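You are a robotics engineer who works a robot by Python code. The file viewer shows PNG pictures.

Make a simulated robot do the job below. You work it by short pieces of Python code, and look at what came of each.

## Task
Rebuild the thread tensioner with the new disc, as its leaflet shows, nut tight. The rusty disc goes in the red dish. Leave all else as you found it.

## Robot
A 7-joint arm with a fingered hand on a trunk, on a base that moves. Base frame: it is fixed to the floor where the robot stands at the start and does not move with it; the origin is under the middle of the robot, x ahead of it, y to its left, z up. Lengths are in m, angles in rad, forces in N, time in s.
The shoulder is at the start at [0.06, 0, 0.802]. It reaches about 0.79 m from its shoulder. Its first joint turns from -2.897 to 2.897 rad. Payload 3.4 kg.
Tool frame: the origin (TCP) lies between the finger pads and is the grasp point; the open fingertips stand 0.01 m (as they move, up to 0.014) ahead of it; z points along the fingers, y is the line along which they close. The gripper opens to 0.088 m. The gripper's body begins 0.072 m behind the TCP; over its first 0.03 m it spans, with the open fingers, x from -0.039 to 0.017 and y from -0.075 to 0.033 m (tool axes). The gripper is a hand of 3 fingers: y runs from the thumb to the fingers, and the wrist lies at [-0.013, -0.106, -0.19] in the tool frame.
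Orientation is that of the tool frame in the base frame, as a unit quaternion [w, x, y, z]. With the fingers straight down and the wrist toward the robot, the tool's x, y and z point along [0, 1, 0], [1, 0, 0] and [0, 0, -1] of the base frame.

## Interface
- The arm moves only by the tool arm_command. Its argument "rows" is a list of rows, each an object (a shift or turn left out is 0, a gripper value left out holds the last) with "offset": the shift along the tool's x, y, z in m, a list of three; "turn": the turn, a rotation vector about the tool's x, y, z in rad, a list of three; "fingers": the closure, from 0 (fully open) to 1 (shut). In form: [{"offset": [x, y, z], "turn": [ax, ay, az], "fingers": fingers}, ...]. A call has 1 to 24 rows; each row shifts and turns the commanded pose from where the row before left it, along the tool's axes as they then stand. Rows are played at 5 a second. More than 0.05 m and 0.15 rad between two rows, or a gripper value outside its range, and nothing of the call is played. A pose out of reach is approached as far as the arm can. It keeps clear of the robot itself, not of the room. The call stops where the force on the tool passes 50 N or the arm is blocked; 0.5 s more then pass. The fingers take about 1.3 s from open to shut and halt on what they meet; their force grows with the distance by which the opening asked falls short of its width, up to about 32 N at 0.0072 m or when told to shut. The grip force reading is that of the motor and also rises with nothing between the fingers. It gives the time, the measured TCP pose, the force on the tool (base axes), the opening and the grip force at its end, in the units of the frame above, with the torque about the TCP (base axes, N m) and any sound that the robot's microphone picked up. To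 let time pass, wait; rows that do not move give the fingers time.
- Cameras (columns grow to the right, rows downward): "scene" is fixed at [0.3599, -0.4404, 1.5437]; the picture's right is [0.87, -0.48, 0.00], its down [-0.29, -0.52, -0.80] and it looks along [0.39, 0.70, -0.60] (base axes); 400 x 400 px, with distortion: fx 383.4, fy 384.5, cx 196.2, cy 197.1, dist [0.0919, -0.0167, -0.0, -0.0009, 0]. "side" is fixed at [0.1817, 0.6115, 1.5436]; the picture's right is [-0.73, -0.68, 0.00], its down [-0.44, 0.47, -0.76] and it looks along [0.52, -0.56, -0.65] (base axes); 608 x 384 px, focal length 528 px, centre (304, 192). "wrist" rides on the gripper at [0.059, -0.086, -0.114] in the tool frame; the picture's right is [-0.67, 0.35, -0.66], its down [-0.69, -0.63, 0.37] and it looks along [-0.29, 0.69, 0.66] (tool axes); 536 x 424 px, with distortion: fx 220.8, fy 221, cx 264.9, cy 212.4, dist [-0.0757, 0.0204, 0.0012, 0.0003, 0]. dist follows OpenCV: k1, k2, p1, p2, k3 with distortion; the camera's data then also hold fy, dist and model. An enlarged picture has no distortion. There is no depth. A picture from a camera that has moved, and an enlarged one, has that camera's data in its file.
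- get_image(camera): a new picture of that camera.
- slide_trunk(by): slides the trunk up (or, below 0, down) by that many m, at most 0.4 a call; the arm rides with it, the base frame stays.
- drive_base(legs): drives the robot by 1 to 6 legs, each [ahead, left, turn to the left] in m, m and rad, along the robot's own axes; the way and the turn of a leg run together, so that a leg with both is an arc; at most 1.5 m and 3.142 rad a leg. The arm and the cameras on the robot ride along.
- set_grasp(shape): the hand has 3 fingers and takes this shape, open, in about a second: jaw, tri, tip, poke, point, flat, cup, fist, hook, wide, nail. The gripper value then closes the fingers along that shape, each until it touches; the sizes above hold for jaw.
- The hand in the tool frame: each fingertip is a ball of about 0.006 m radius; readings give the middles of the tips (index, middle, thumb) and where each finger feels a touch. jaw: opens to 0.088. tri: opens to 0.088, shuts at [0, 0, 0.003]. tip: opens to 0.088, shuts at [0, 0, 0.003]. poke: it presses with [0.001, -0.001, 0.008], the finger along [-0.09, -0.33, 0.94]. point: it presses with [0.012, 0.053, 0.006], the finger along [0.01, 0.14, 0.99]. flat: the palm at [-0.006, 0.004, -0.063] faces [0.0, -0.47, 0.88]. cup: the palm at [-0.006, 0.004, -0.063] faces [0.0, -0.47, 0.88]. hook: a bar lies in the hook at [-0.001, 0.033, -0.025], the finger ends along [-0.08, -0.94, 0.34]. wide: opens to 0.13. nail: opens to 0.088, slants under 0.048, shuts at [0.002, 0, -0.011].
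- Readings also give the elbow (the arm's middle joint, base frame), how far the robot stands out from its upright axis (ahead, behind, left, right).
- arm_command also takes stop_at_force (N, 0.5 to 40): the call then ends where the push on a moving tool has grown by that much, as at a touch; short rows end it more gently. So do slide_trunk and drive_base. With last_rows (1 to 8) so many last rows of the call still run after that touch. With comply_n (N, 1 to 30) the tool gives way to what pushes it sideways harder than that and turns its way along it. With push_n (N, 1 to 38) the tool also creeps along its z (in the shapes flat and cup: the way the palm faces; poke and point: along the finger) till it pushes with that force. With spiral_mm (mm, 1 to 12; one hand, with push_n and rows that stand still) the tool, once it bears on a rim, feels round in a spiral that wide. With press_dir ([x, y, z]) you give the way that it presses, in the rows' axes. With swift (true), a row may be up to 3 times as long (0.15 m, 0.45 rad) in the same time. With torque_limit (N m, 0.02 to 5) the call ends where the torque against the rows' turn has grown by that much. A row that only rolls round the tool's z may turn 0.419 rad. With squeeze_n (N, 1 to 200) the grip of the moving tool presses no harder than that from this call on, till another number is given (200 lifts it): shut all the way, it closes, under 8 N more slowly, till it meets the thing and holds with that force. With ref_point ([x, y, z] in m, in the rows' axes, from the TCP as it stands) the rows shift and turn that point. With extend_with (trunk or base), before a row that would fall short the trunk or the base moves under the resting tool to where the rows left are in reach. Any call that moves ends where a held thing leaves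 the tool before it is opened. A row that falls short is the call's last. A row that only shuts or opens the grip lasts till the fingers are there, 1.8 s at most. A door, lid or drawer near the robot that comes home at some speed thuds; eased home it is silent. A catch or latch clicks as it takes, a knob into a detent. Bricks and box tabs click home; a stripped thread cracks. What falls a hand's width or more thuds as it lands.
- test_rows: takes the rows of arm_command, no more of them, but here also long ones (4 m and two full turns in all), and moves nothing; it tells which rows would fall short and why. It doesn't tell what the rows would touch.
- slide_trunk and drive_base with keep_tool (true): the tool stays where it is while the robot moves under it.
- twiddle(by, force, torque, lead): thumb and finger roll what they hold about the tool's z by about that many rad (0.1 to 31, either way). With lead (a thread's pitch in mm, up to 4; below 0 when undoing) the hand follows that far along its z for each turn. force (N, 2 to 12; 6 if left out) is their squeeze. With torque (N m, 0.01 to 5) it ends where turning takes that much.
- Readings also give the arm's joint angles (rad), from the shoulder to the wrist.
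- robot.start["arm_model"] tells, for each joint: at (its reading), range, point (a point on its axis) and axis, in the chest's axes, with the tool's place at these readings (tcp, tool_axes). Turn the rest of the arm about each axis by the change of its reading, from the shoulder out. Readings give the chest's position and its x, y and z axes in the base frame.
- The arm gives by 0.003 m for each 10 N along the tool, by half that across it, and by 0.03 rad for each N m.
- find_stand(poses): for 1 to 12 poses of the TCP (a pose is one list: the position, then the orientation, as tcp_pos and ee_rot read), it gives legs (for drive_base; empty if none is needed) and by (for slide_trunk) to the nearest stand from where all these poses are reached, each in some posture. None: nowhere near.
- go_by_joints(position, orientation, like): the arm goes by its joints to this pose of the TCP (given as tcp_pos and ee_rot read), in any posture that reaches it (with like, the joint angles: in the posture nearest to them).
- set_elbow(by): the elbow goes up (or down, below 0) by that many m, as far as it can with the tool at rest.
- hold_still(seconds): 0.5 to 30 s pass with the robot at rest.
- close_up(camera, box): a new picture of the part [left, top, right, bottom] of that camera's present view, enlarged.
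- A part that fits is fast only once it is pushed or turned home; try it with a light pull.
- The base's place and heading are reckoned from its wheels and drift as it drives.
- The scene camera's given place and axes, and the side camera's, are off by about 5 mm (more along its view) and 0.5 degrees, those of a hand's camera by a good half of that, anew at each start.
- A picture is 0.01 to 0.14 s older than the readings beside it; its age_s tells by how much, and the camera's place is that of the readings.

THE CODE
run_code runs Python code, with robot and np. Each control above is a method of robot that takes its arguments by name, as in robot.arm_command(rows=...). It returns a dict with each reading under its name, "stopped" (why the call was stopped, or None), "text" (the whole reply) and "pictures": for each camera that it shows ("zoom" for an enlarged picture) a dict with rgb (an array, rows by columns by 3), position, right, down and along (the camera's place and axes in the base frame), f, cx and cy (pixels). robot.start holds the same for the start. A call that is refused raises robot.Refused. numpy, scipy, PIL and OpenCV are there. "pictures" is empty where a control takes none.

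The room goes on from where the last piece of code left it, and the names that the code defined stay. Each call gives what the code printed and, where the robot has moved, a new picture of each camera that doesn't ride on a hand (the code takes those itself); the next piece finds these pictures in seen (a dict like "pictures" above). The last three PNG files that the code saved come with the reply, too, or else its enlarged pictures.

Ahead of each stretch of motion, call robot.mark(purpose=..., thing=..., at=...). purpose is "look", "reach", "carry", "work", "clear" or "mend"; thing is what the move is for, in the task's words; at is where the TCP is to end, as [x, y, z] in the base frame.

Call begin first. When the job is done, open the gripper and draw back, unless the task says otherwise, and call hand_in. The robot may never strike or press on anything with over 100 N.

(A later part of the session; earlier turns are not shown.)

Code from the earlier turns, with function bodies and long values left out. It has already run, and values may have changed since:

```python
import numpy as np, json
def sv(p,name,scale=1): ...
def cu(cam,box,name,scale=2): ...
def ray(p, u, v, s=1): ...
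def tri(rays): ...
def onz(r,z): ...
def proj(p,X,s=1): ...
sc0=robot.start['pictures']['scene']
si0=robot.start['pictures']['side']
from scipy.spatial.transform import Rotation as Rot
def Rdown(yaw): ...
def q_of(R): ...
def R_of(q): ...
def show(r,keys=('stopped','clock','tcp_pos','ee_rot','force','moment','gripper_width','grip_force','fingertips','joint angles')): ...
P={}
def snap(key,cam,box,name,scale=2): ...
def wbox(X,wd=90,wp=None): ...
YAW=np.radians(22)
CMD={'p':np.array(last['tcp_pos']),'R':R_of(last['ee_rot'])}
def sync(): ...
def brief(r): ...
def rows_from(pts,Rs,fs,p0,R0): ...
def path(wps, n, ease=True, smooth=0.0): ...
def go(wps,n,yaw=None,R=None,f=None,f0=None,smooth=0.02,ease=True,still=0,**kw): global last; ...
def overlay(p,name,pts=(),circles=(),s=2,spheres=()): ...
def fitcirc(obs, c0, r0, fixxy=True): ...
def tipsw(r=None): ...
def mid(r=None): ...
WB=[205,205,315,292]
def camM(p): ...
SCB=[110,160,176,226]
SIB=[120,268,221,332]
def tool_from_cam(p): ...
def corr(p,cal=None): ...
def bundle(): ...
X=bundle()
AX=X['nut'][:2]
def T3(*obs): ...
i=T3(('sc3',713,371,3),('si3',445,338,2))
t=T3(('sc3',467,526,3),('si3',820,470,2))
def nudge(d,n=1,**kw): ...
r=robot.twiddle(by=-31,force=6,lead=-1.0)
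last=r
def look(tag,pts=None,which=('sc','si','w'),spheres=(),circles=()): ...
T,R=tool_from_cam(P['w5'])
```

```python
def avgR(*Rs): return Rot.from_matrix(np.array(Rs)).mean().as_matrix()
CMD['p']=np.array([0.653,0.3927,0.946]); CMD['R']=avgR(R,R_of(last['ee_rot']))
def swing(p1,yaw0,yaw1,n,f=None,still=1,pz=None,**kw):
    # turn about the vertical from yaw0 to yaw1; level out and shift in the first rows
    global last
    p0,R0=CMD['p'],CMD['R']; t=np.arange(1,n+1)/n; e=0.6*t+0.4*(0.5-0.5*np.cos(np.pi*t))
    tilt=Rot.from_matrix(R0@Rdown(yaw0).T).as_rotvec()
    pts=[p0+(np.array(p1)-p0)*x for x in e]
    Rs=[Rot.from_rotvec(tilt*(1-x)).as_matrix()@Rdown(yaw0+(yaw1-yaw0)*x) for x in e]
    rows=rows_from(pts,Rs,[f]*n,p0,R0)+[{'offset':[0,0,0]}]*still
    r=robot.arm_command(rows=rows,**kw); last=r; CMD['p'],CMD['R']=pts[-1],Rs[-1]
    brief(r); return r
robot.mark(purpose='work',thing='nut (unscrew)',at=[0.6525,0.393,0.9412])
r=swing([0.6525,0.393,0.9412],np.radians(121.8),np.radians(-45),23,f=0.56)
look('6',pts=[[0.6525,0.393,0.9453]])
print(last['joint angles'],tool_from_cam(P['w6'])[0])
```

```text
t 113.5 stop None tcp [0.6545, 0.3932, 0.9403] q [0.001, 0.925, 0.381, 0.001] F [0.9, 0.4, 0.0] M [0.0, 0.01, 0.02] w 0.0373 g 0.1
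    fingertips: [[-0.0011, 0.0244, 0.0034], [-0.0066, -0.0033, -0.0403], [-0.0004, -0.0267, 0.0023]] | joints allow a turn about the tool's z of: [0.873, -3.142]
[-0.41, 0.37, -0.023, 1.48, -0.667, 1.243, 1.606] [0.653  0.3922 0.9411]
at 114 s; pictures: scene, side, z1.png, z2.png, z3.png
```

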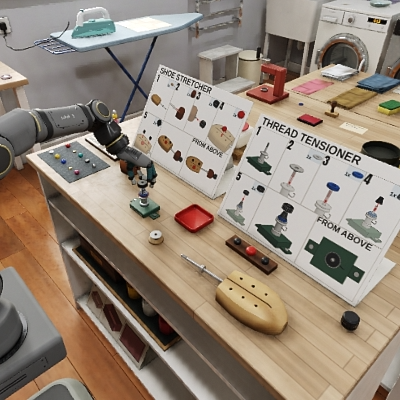

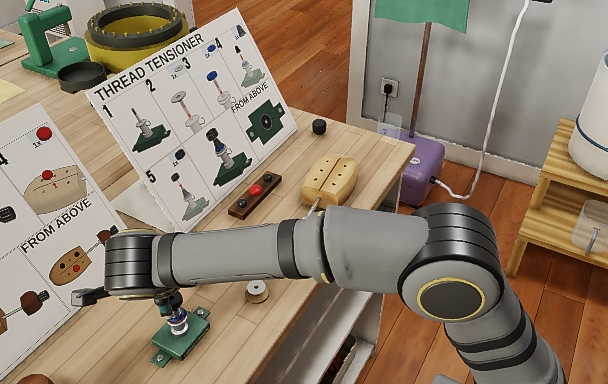

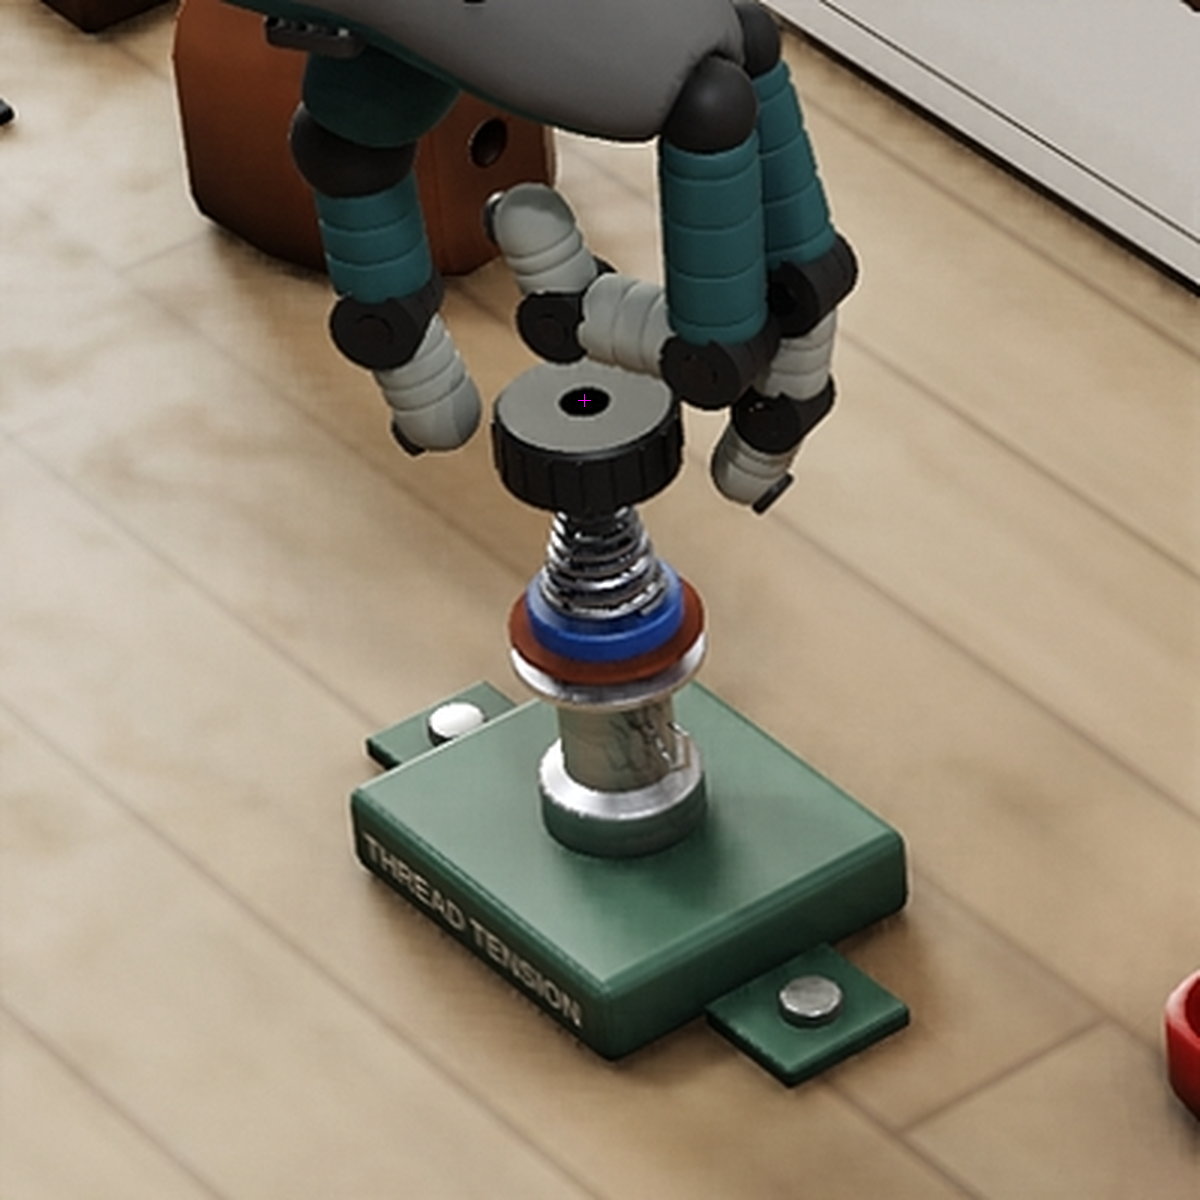

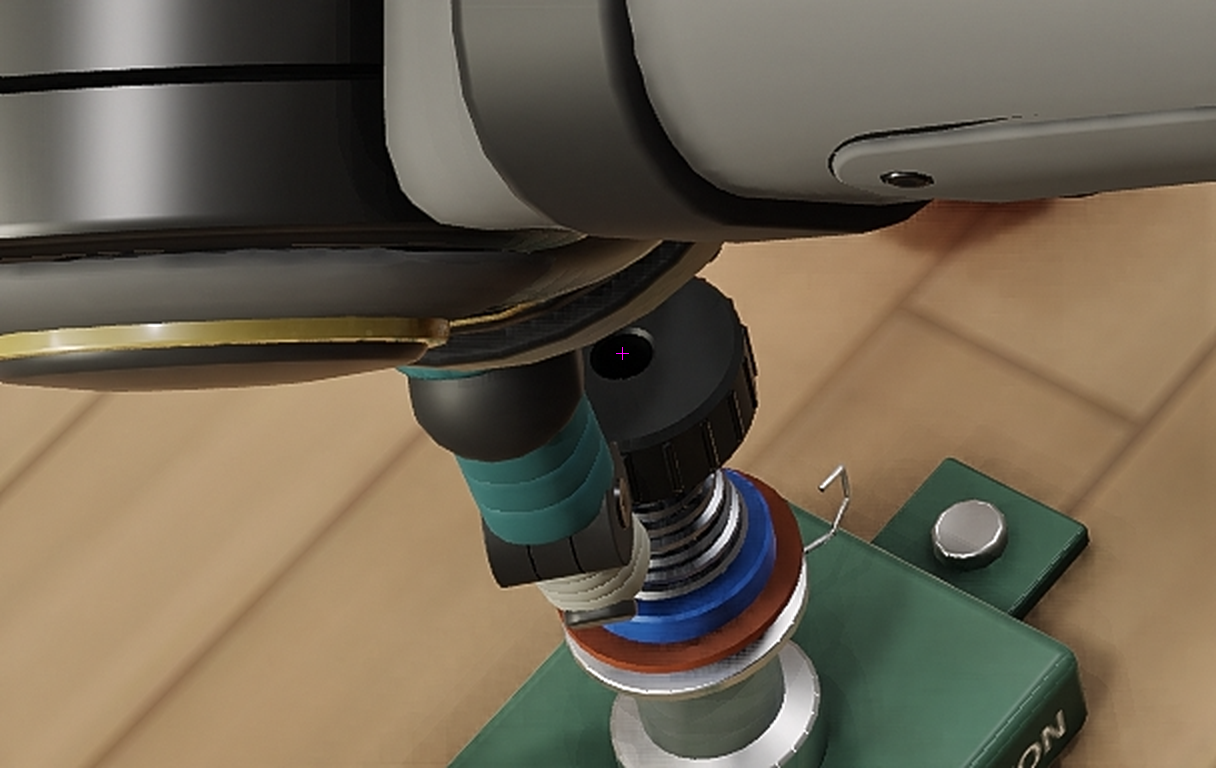

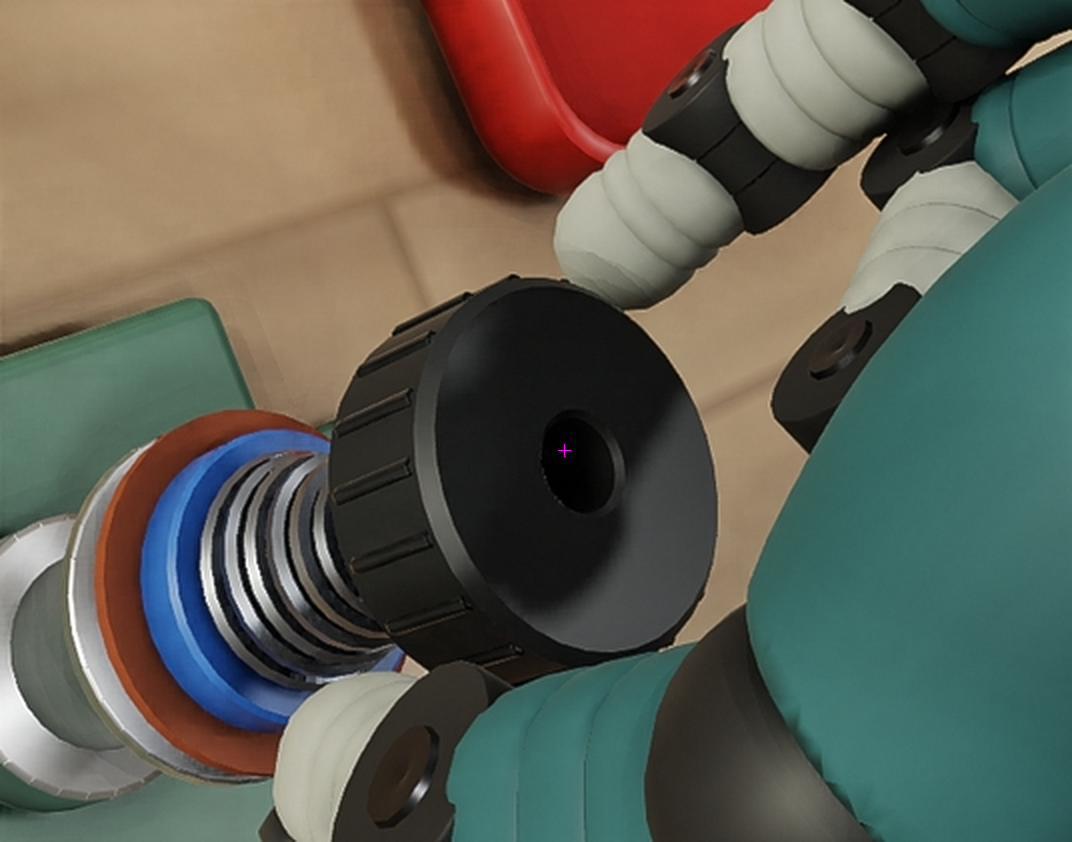

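```python
r=robot.twiddle(by=-31,force=8,lead=-1.0); last=r; brief(r); print(r['joint angles'])
look('7',pts=[[0.6525,0.393,0.9453]])
```

```text
t 136.8 stop it has come off its thread and is still held tcp [0.6541, 0.394, 0.9451] q [0.002, -0.213, 0.977, 0.002] F [-0.1, -1.0, -0.5] M [0.01, 0.04, -0.02] w 0.0215 g 7.6
    fingertips: [[-0.0003, 0.0173, 0.0025], [-0.0076, -0.0016, -0.0488], [0.0001, -0.0177, 0.0021]] | touch: [[0.0006, 0.0132, 0.0034], -, [-0.0006, -0.0137, 0.0016]] | fingers rolled: -5.934 | strokes: 3 | stopped: it has come off its thread and is still held
[0.239, 0.696, 0.374, 1.002, 0.405, 1.576, -1.735]
at 137 s; pictures: scene, side, z1.png, z2.png, z3.png
```

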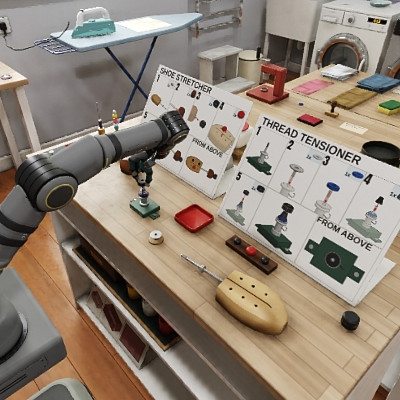

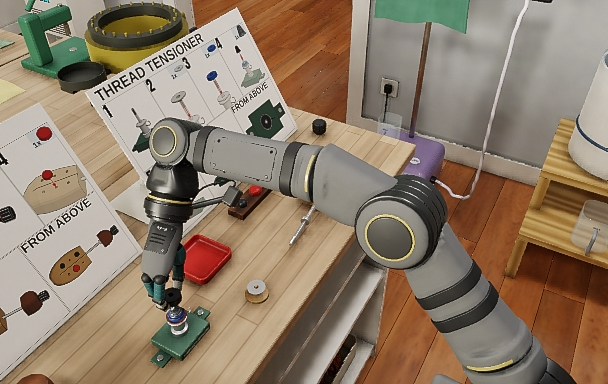

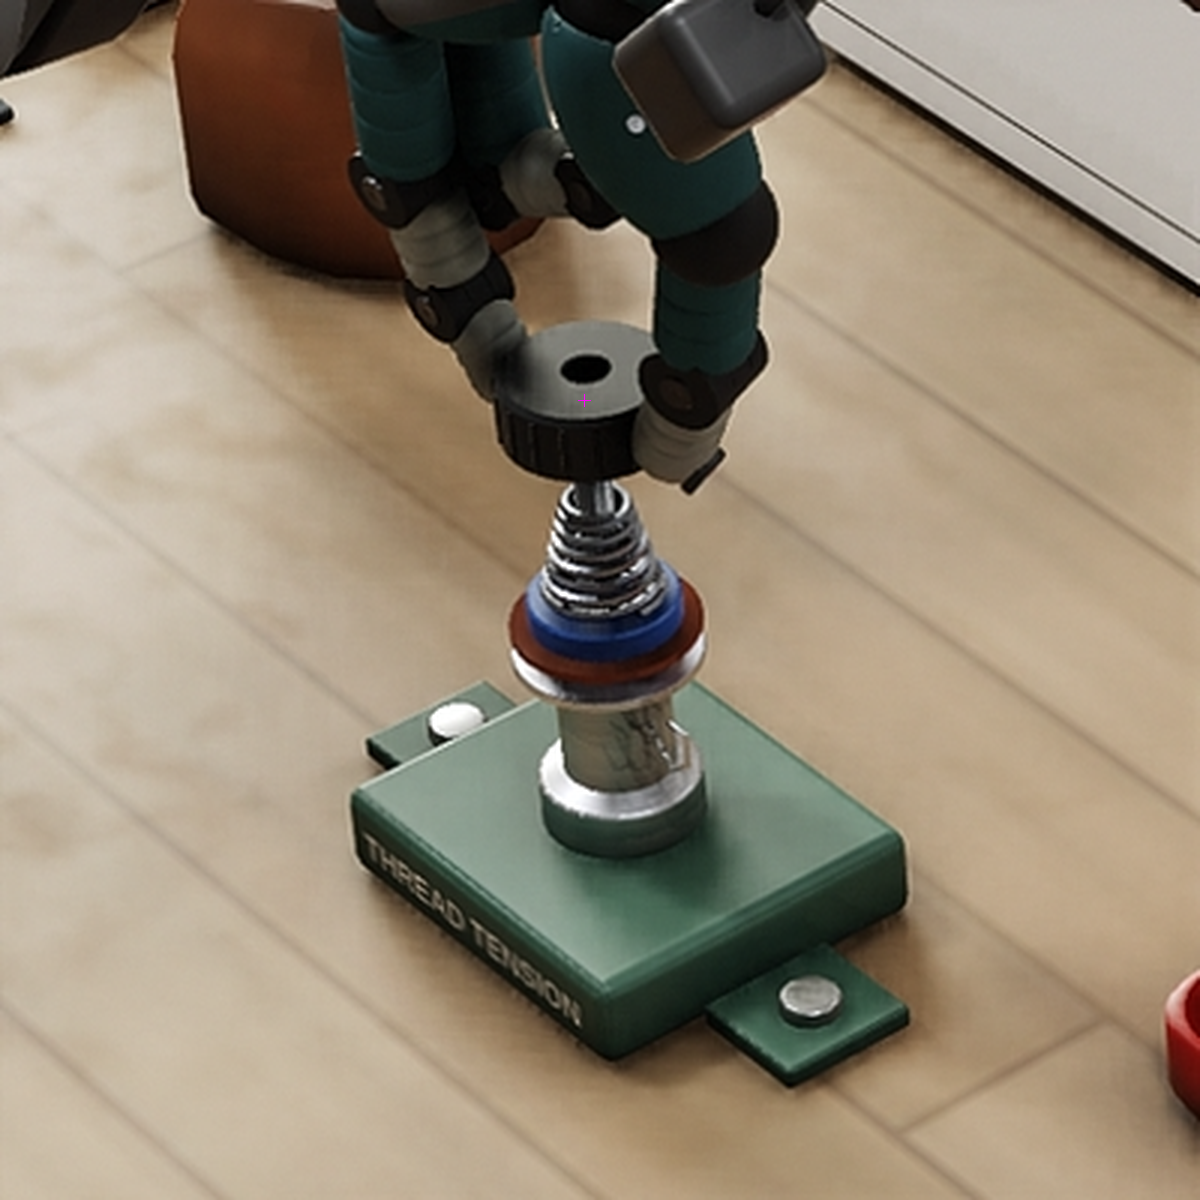

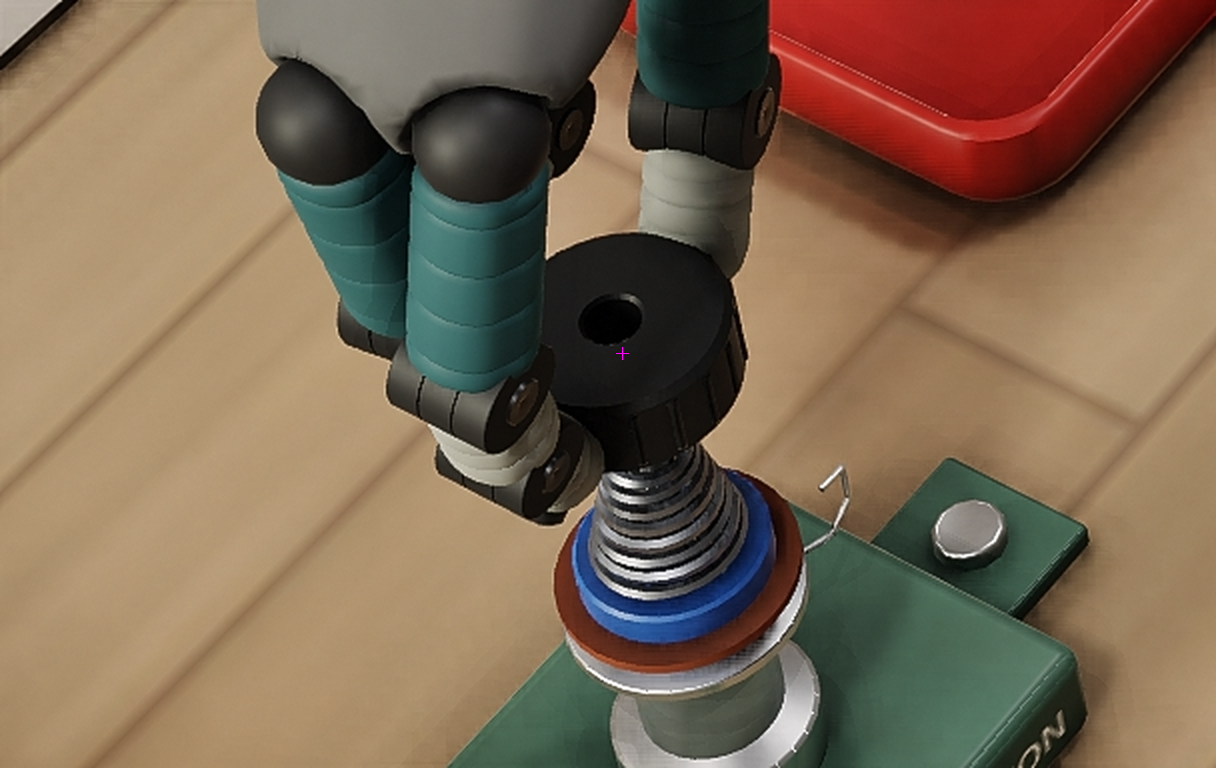

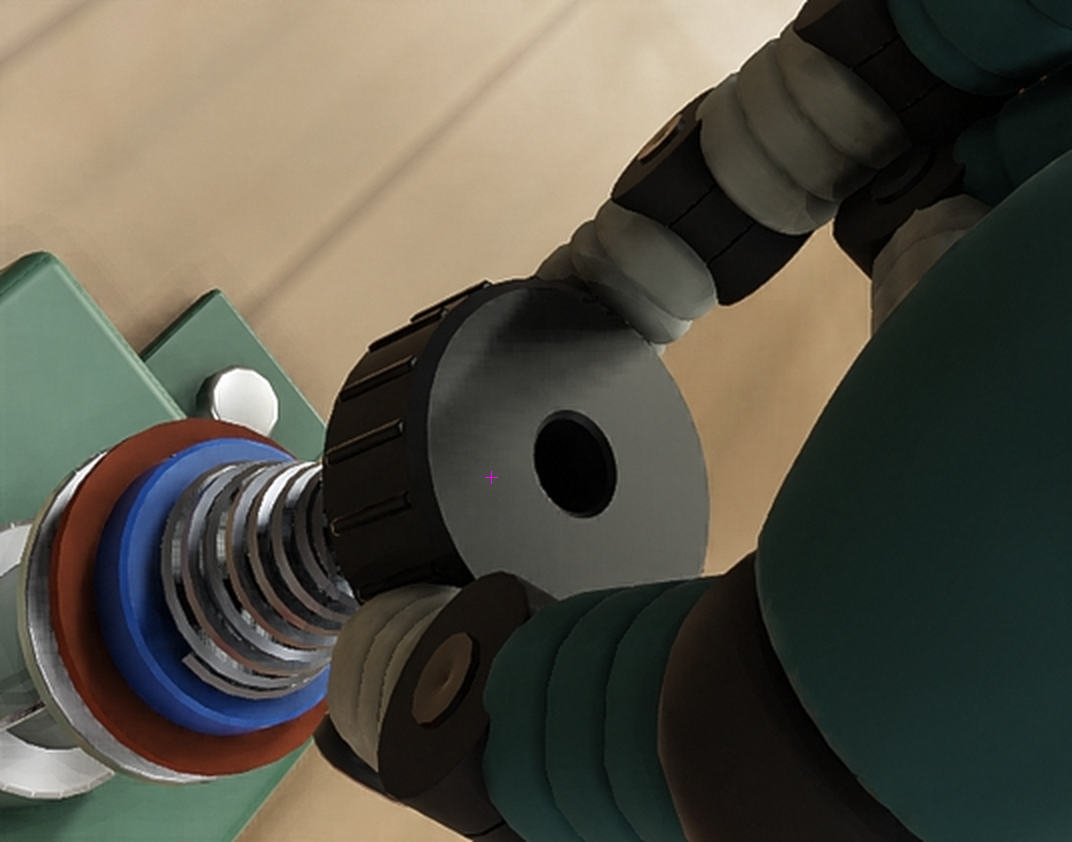

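```python
nt,e=T3(('sc7',586,368,3),('si7',611,318,2)); print('nut top',nt,e)
T,R=tool_from_cam(P['w7']); print(T,mid())
def onaxis(k,u,v,s,ax=None):
    o,d=ray(corr(P[k]),u,v,s); ax=AX if ax is None else ax
    t=((ax-o[:2])@d[:2])/(d[:2]@d[:2]); q=o+t*d; return q
print('spring top',onaxis('sc7',594,497,3),'post top',onaxis('w1t',764,256,2))
U=np.array([0.974,0.225]); V=np.array([-0.225,0.974])
S_nut=AX-0.08*U+0.015*V; S_spr=AX-0.08*U-0.03*V; S_was=AX-0.08*U-0.075*V
print(S_nut,S_spr,S_was,[proj(corr(dict(si0,cam='side')),np.r_[s_,0.855]) for s_ in(S_nut,S_spr,S_was)])
CMD['p']=(T+np.array(last['tcp_pos']))/2; CMD['R']=avgR(R,R_of(last['ee_rot']))
def carry(wps,n,yaw1,t0=0.0,t1=1.0,f=None,f0=None,smooth=0.02,still=1,**kw):
    # flowing path; the turn runs between the fractions t0 and t1 of the rows
    global last
    p0,R0=CMD['p'],CMD['R']; yaw0=np.arctan2(R0[1,1],R0[0,1])
    pts,e=path([p0]+[np.array(w_,float) for w_ in wps],n,True,smooth)
    t=np.clip((np.arange(1,n+1)/n-t0)/(t1-t0),0,1); g=0.6*t+0.4*(0.5-0.5*np.cos(np.pi*t))
    tilt=Rot.from_matrix(R0@Rdown(yaw0).T).as_rotvec()
    Rs=[Rot.from_rotvec(tilt*(1-x)).as_matrix()@Rdown(yaw0+(yaw1-yaw0)*x) for x in g]
    fs=[f]*n if f0 is None else [f0+(f-f0)*x for x in g]
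    rows=rows_from(pts,Rs,fs,p0,R0)+[{'offset':[0,0,0]}]*still
    r=robot.arm_command(rows=rows,**kw); last=r; CMD['p'],CMD['R']=pts[-1],Rs[-1]
    if r['stopped']: sync()
    brief(r); return r
robot.mark(purpose='carry',thing='nut (set aside on the table)',at=[*S_nut,0.861])
p0=CMD['p']
r=carry([[p0[0],p0[1],0.972],[*S_nut,0.972],[*S_nut,0.875]],18,YAW,t0=0.1,t1=0.92,smooth=0.025)
def box(cam,Xp,wd=None):
    p_=corr(dict(sc0 if cam=='scene' else si0,cam=cam)); u,v=proj(p_,Xp)
    w_,h_=(66,66) if cam=='scene' else (101,64); W_,H_=(400,400) if cam=='scene' else (608,384)
    l=min(max(round(u-w_/2),0),W_-w_); t=min(max(round(v-h_/2),0),H_-h_); return [l,t,l+w_,t+h_]
def look2(tag,Xp,pts=(),circles=(),wb=None,spheres=()):
    snap('sc'+tag,'scene',box('scene',Xp),None); overlay(corr(P['sc'+tag]),'z1.png',pts=pts,s=3,circles=circles,spheres=spheres)
    snap('si'+tag,'side',box('side',Xp),None); overlay(corr(P['si'+tag]),'z2.png',pts=pts,circles=circles,spheres=spheres)
    snap('w'+tag,'wrist',wb or WB,None); overlay(corr(P['w'+tag]),'z3.png',pts=pts,circles=circles,spheres=spheres)
look2('8',[*(S_nut+AX)/2,0.89],pts=[[*S_nut,0.851]])
```

```text
nut top [0.6533 0.3929 0.951 ] [0.04 0.04]
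[0.6524 0.3942 0.9491] [0.6543 0.3939 0.9428]
spring top [0.6525 0.393  0.9273] post top [0.6525 0.3931 0.9372]
[0.5712 0.3896] [0.5813 0.3458] [0.5914 0.302 ] [array([216.6494, 365.7121]), array([234.8801, 342.8581]), array([251.8108, 321.6339])]
t 141.0 stop None tcp [0.5712, 0.3884, 0.8751] q [0.001, 0.558, 0.83, 0.001] F [-0.7, -0.6, -0.3] M [0.03, -0.01, -0.01] w 0.0181 g 31.9
    fingertips: [[0.0006, 0.0158, 0.0034], [-0.0076, -0.0016, -0.0488], [0.0017, -0.0163, 0.0015]] | touch: [[-0.0003, 0.0135, 0.0028], -, [0.001, -0.0129, 0.0021]] | joints allow a turn about the tool's z of: [0.0, 0.0]
at 141 s; pictures: scene, side, z1.png, z2.png, z3.png
```

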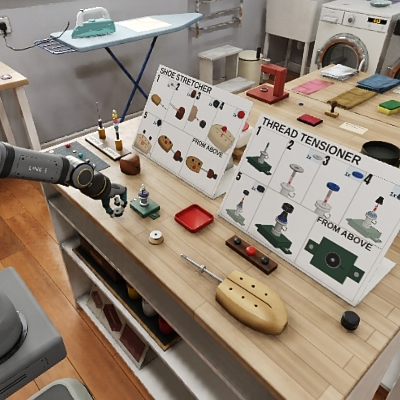

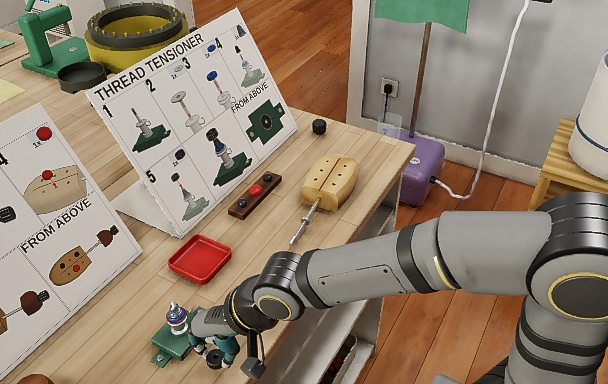

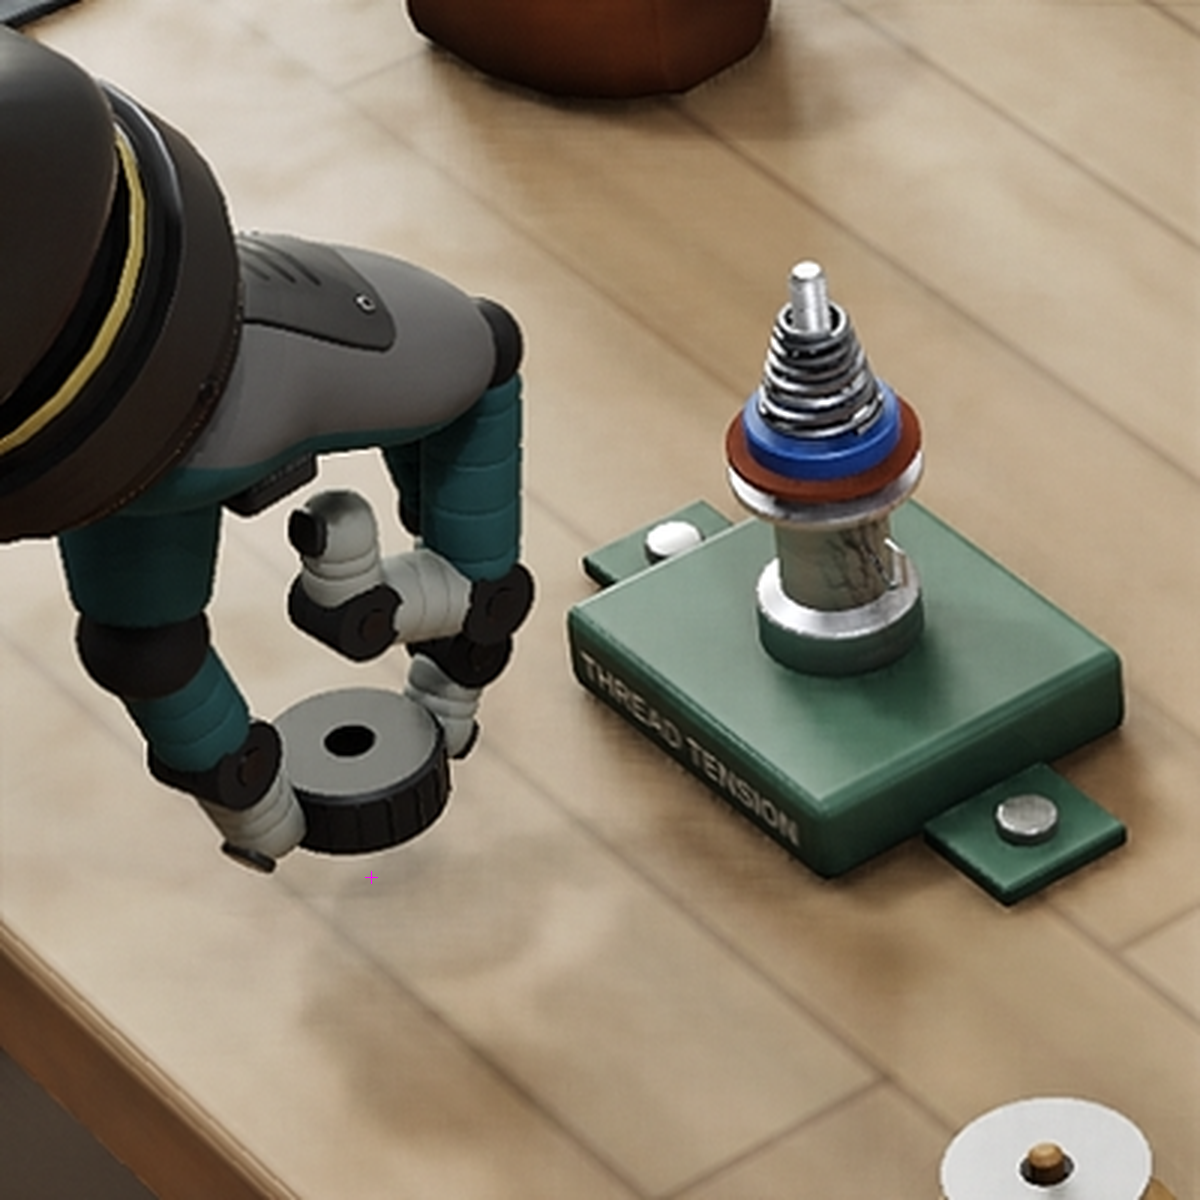

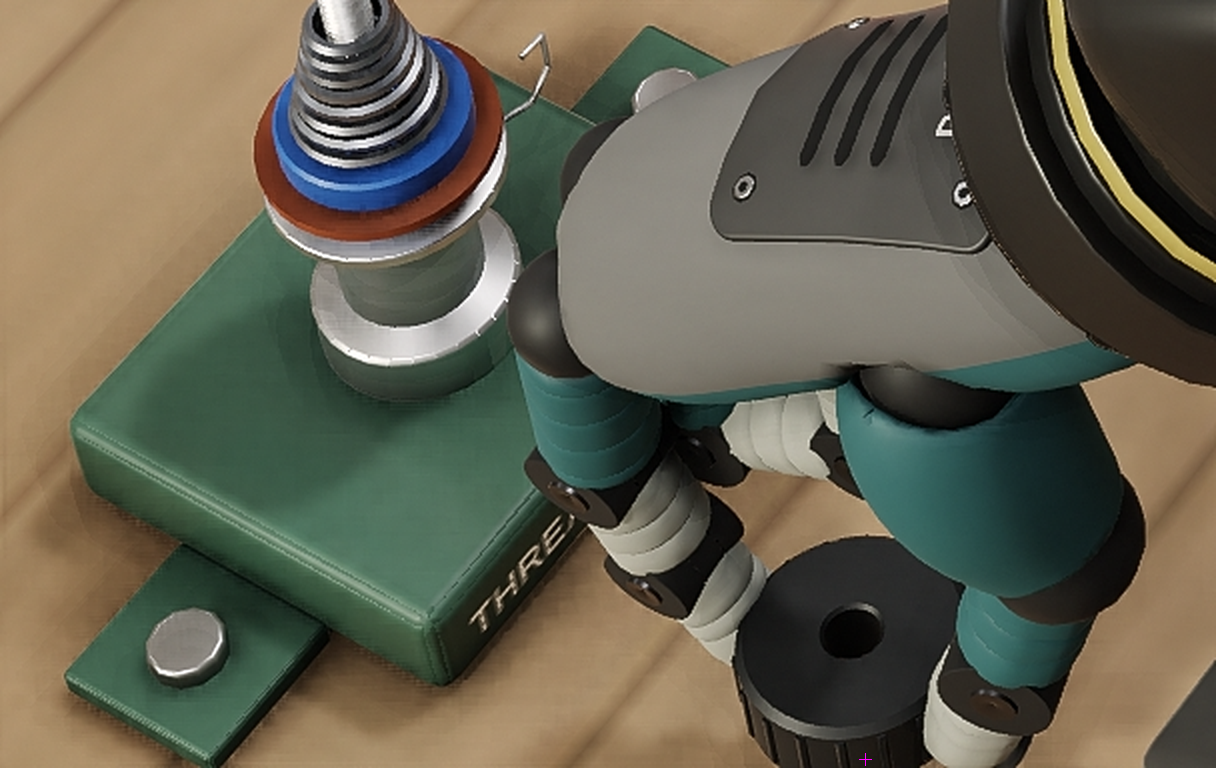

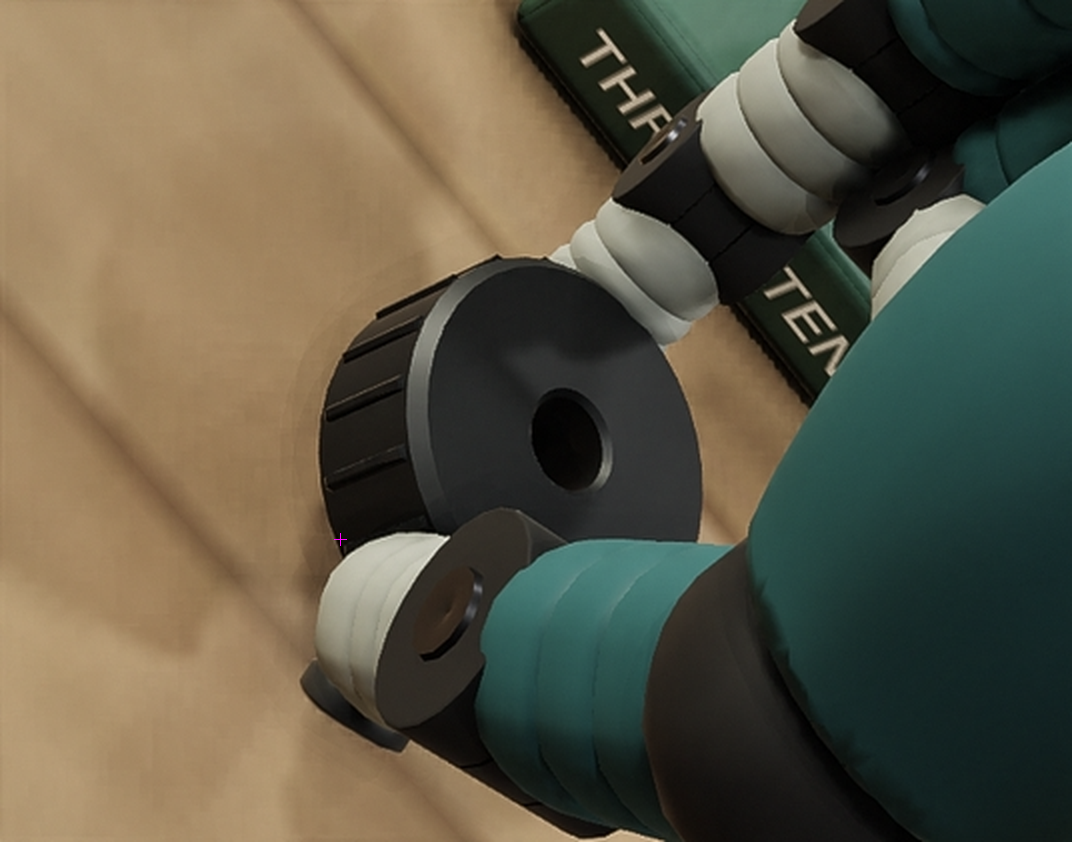

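```python
nt,e=T3(('sc8',349,740,3),('si8',852,630,2)); print('nut top',nt,e, 'cmd',CMD['p'])
snap('si8b','side',SIB,'z2.png'); snap('sc8b','scene',SCB,None)
dz=nt[2]-0.015-0.851; print('gap',dz)
p0=CMD['p'].copy()
r=go([p0-[0,0,dz+0.003]],6,ease=False,stop_at_force=2.5,squeeze_n=8)
snap('sc9','scene',box('scene',[*S_nut,0.87]),'z1.png',3); snap('w9','wrist',WB,'z3.png'); snap('si9','side',box('side',[*S_nut,0.87]),None)
```

```text
nut top [0.5706 0.3887 0.879 ] [0.35 0.35] cmd [0.5712 0.3896 0.875 ]
gap 0.012990605897636454
t 143.1 stop stopped in row 6: the force on the tool changed by as much as was asked; the commanded pose now lies on the row's line, as far along as the tool got tcp [0.5706, 0.3896, 0.8609] q [0.001, 0.558, 0.83, 0.001] F [0.4, -0.2, 1.7] M [-0.01, -0.02, -0.01] w 0.0209 g 8.3
    fingertips: [[0.0011, 0.0158, 0.0028], [-0.0076, -0.0016, -0.0488], [-0.0004, -0.0176, 0.0029]] | touch: [[0.0002, 0.013, 0.003], -, [0.0, -0.0143, 0.0032]] | joints allow a turn about the tool's z of: [0.0, 0.0] | stopped in row 6: the force on the tool changed by as much as was asked; the commanded pose now lies on the row's line, as far along as the tool got
at 143 s; pictures: scene, side, z2.png, z1.png, z3.png
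```

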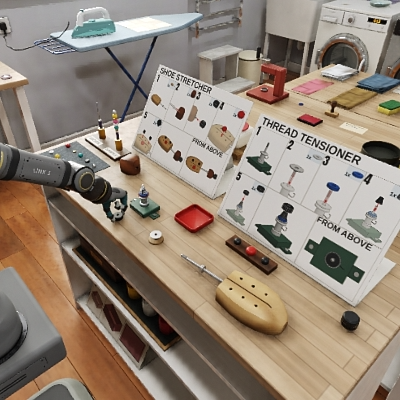

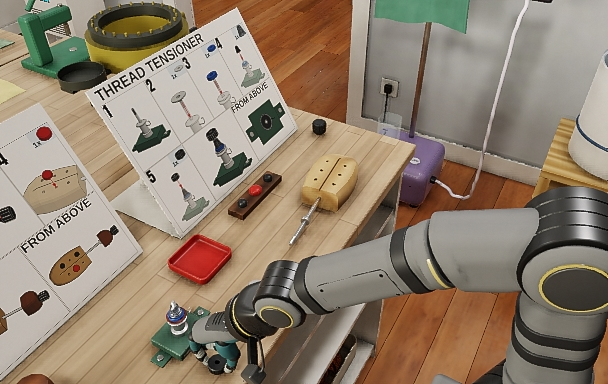

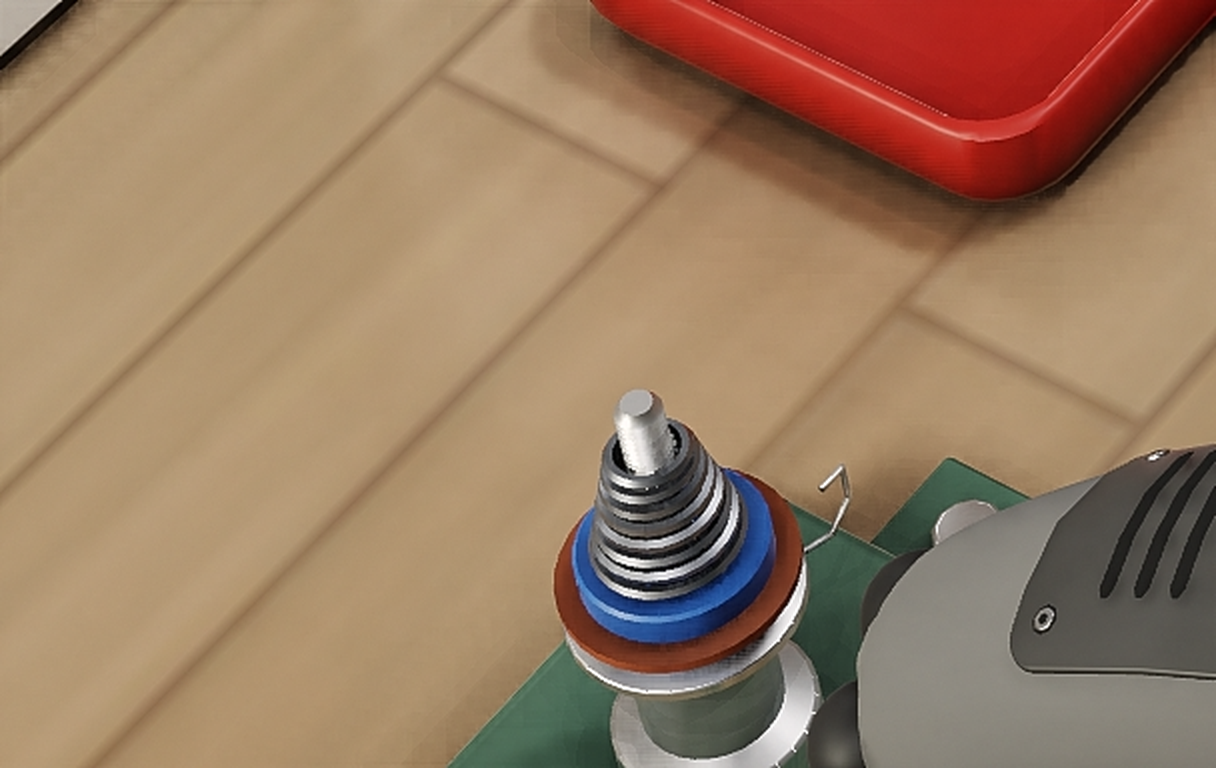

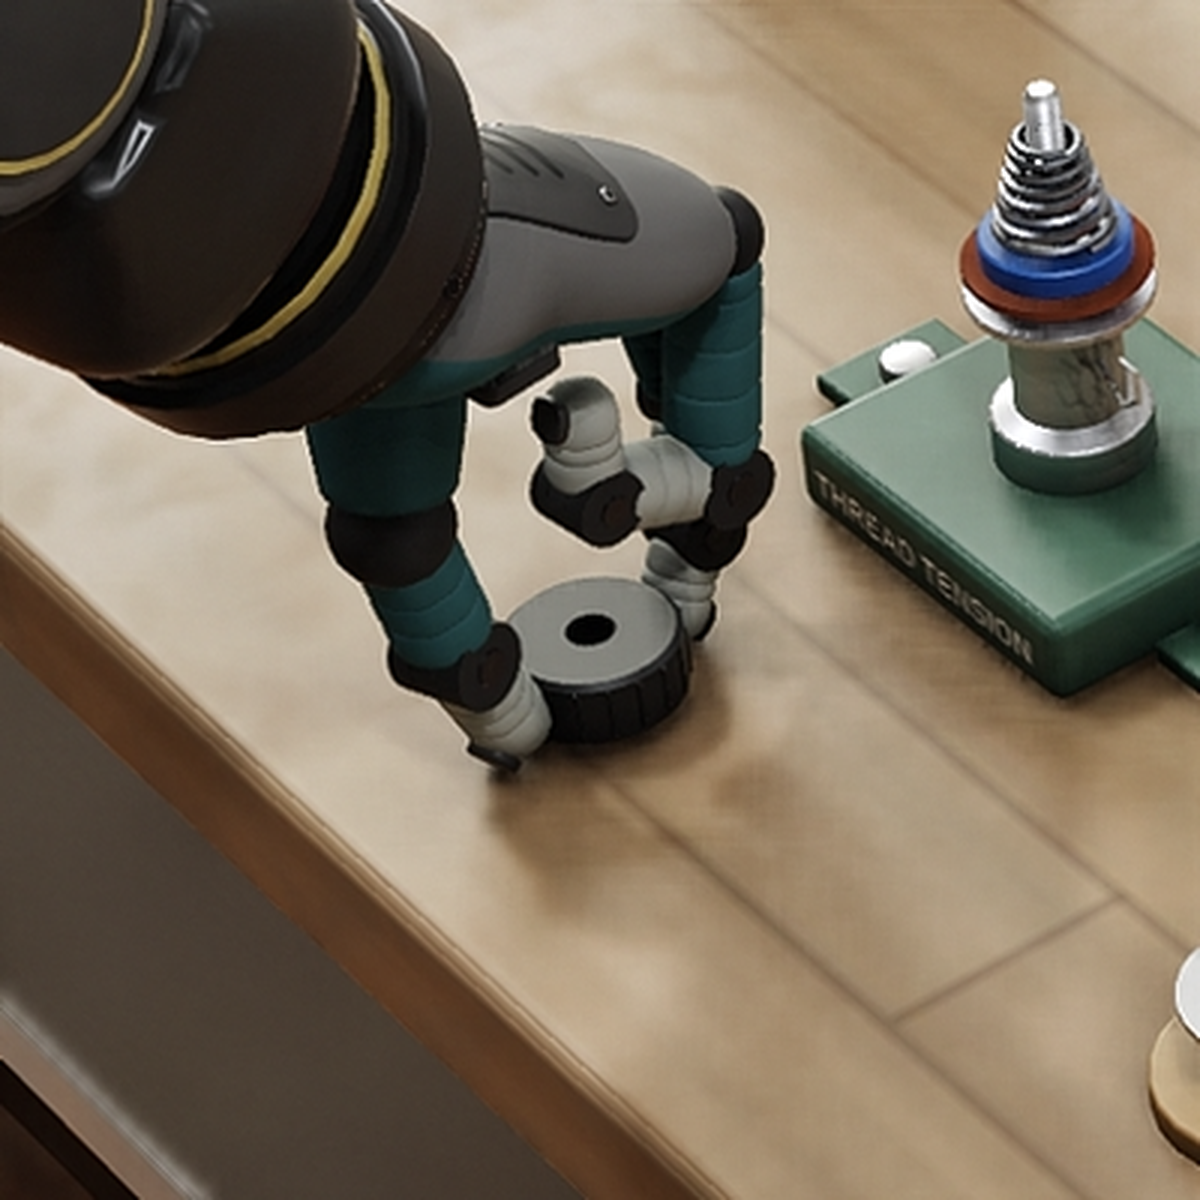

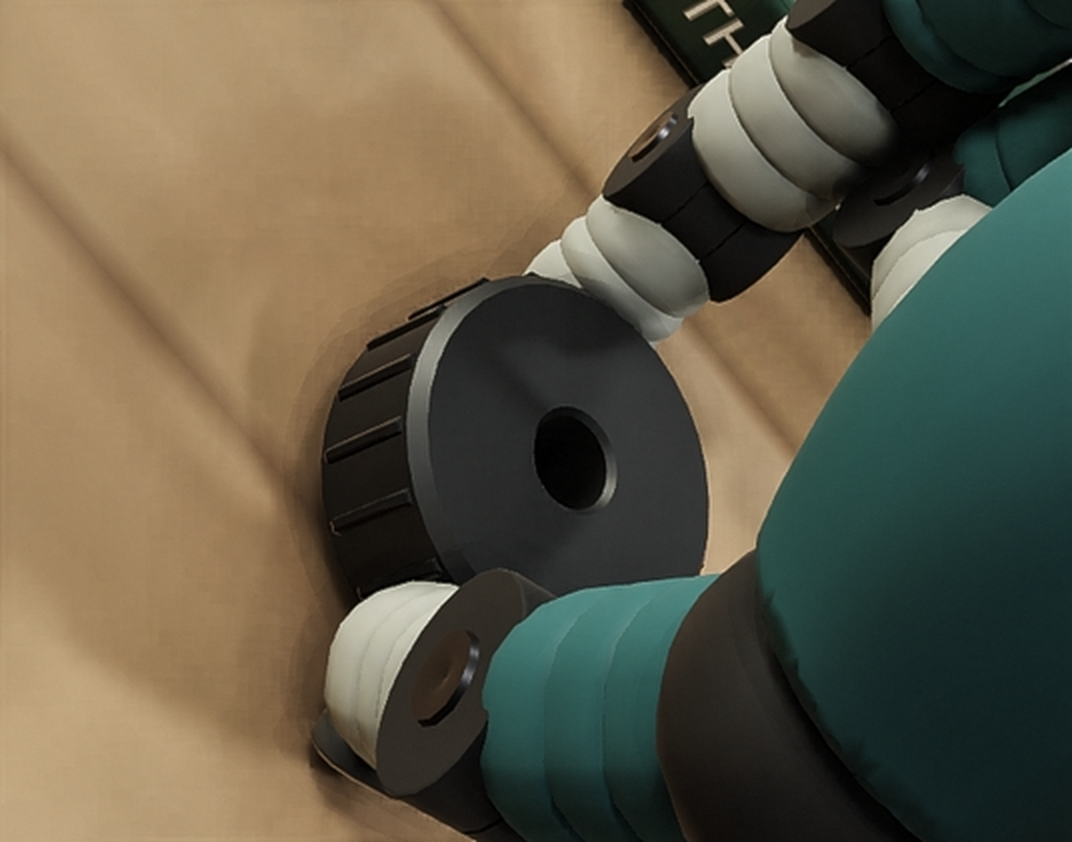

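```python
CMD['p']=np.array([*S_nut,0.861]); CMD['R']=Rdown(YAW)
def fing(f,n=1,**kw):
    global last
    r=robot.arm_command(rows=[{'fingers':f}]+[{'offset':[0,0,0]}]*(n-1),**kw); last=r; brief(r); return r
pt,e=T3(('sc8',806,269,3),('si8b',636,403,2)); print('post top',pt,e); POST=pt
robot.mark(purpose='clear',thing='nut',at=[*S_nut,0.89])
fing(0.57)
robot.mark(purpose='reach',thing='spring',at=[*AX,0.9215])
r=carry([[*S_nut,0.962],[*AX,0.962]],9,YAW,smooth=0.03,still=0)
last=robot.set_grasp(shape='tri'); brief(last)
r=carry([[*AX,0.9225]],6,YAW,f=0.62,f0=0.0,t1=0.85,still=2)
look('10',pts=[POST])
snap('sc10n','scene',box('scene',[*S_nut,0.87]),None); snap('si10n','side',box('side',[*S_nut,0.87]),None)
```

```text
post top [0.6524 0.393  0.936 ] [0.05 0.05]
t 144.5 stop None tcp [0.5706, 0.3896, 0.8604] q [0.001, 0.558, 0.83, 0.001] F [0.1, 0.6, 0.3] M [0.01, 0.0, 0.0] w 0.0373 g 0.0
    mean force: [0.03, 0.04, 0.65] | fingertips: [[-0.0001, 0.0247, 0.0036], [-0.0081, -0.0028, -0.0395], [0.0003, -0.0266, 0.0026]] | joints allow a turn about the tool's z of: [0.0, 0.0]
t 146.8 stop None tcp [0.6511, 0.3917, 0.9605] q [0.0, 0.558, 0.83, 0.001] F [0.6, 0.2, -0.2] M [-0.02, 0.0, 0.02] w 0.038 g 0.0
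    fingertips: [[-0.0001, 0.0247, 0.0036], [-0.0081, -0.0028, -0.0395], [0.0003, -0.0266, 0.0026]] | joints allow a turn about the tool's z of: [1.92, -1.92]
t 147.7 stop None tcp [0.6508, 0.3916, 0.9604] q [0.001, 0.558, 0.83, 0.001] F [0.4, -0.6, 0.6] M [0.02, 0.01, 0.01] w 0.0804 g 0.0
    fingertips: [[0.0068, 0.0491, 0.0018], [-0.0076, 0.0434, 0.0037], [0.0002, -0.0493, 0.0026]]
t 149.7 stop None tcp [0.6521, 0.393, 0.9211] q [0.001, 0.558, 0.83, 0.001] F [-0.7, -0.6, -0.4] M [-0.01, -0.02, -0.02] w 0.0338 g 0.1
    mean force: [0.21, 0.08, 0.0] | fingertips: [[0.0068, 0.0221, 0.0029], [-0.0086, 0.0219, 0.0024], [0.0002, -0.0231, 0.0025]] | joints allow a turn about the tool's z of: [2.094, -2.094]
at 150 s; pictures: scene, side, z1.png, z2.png, z3.png
```

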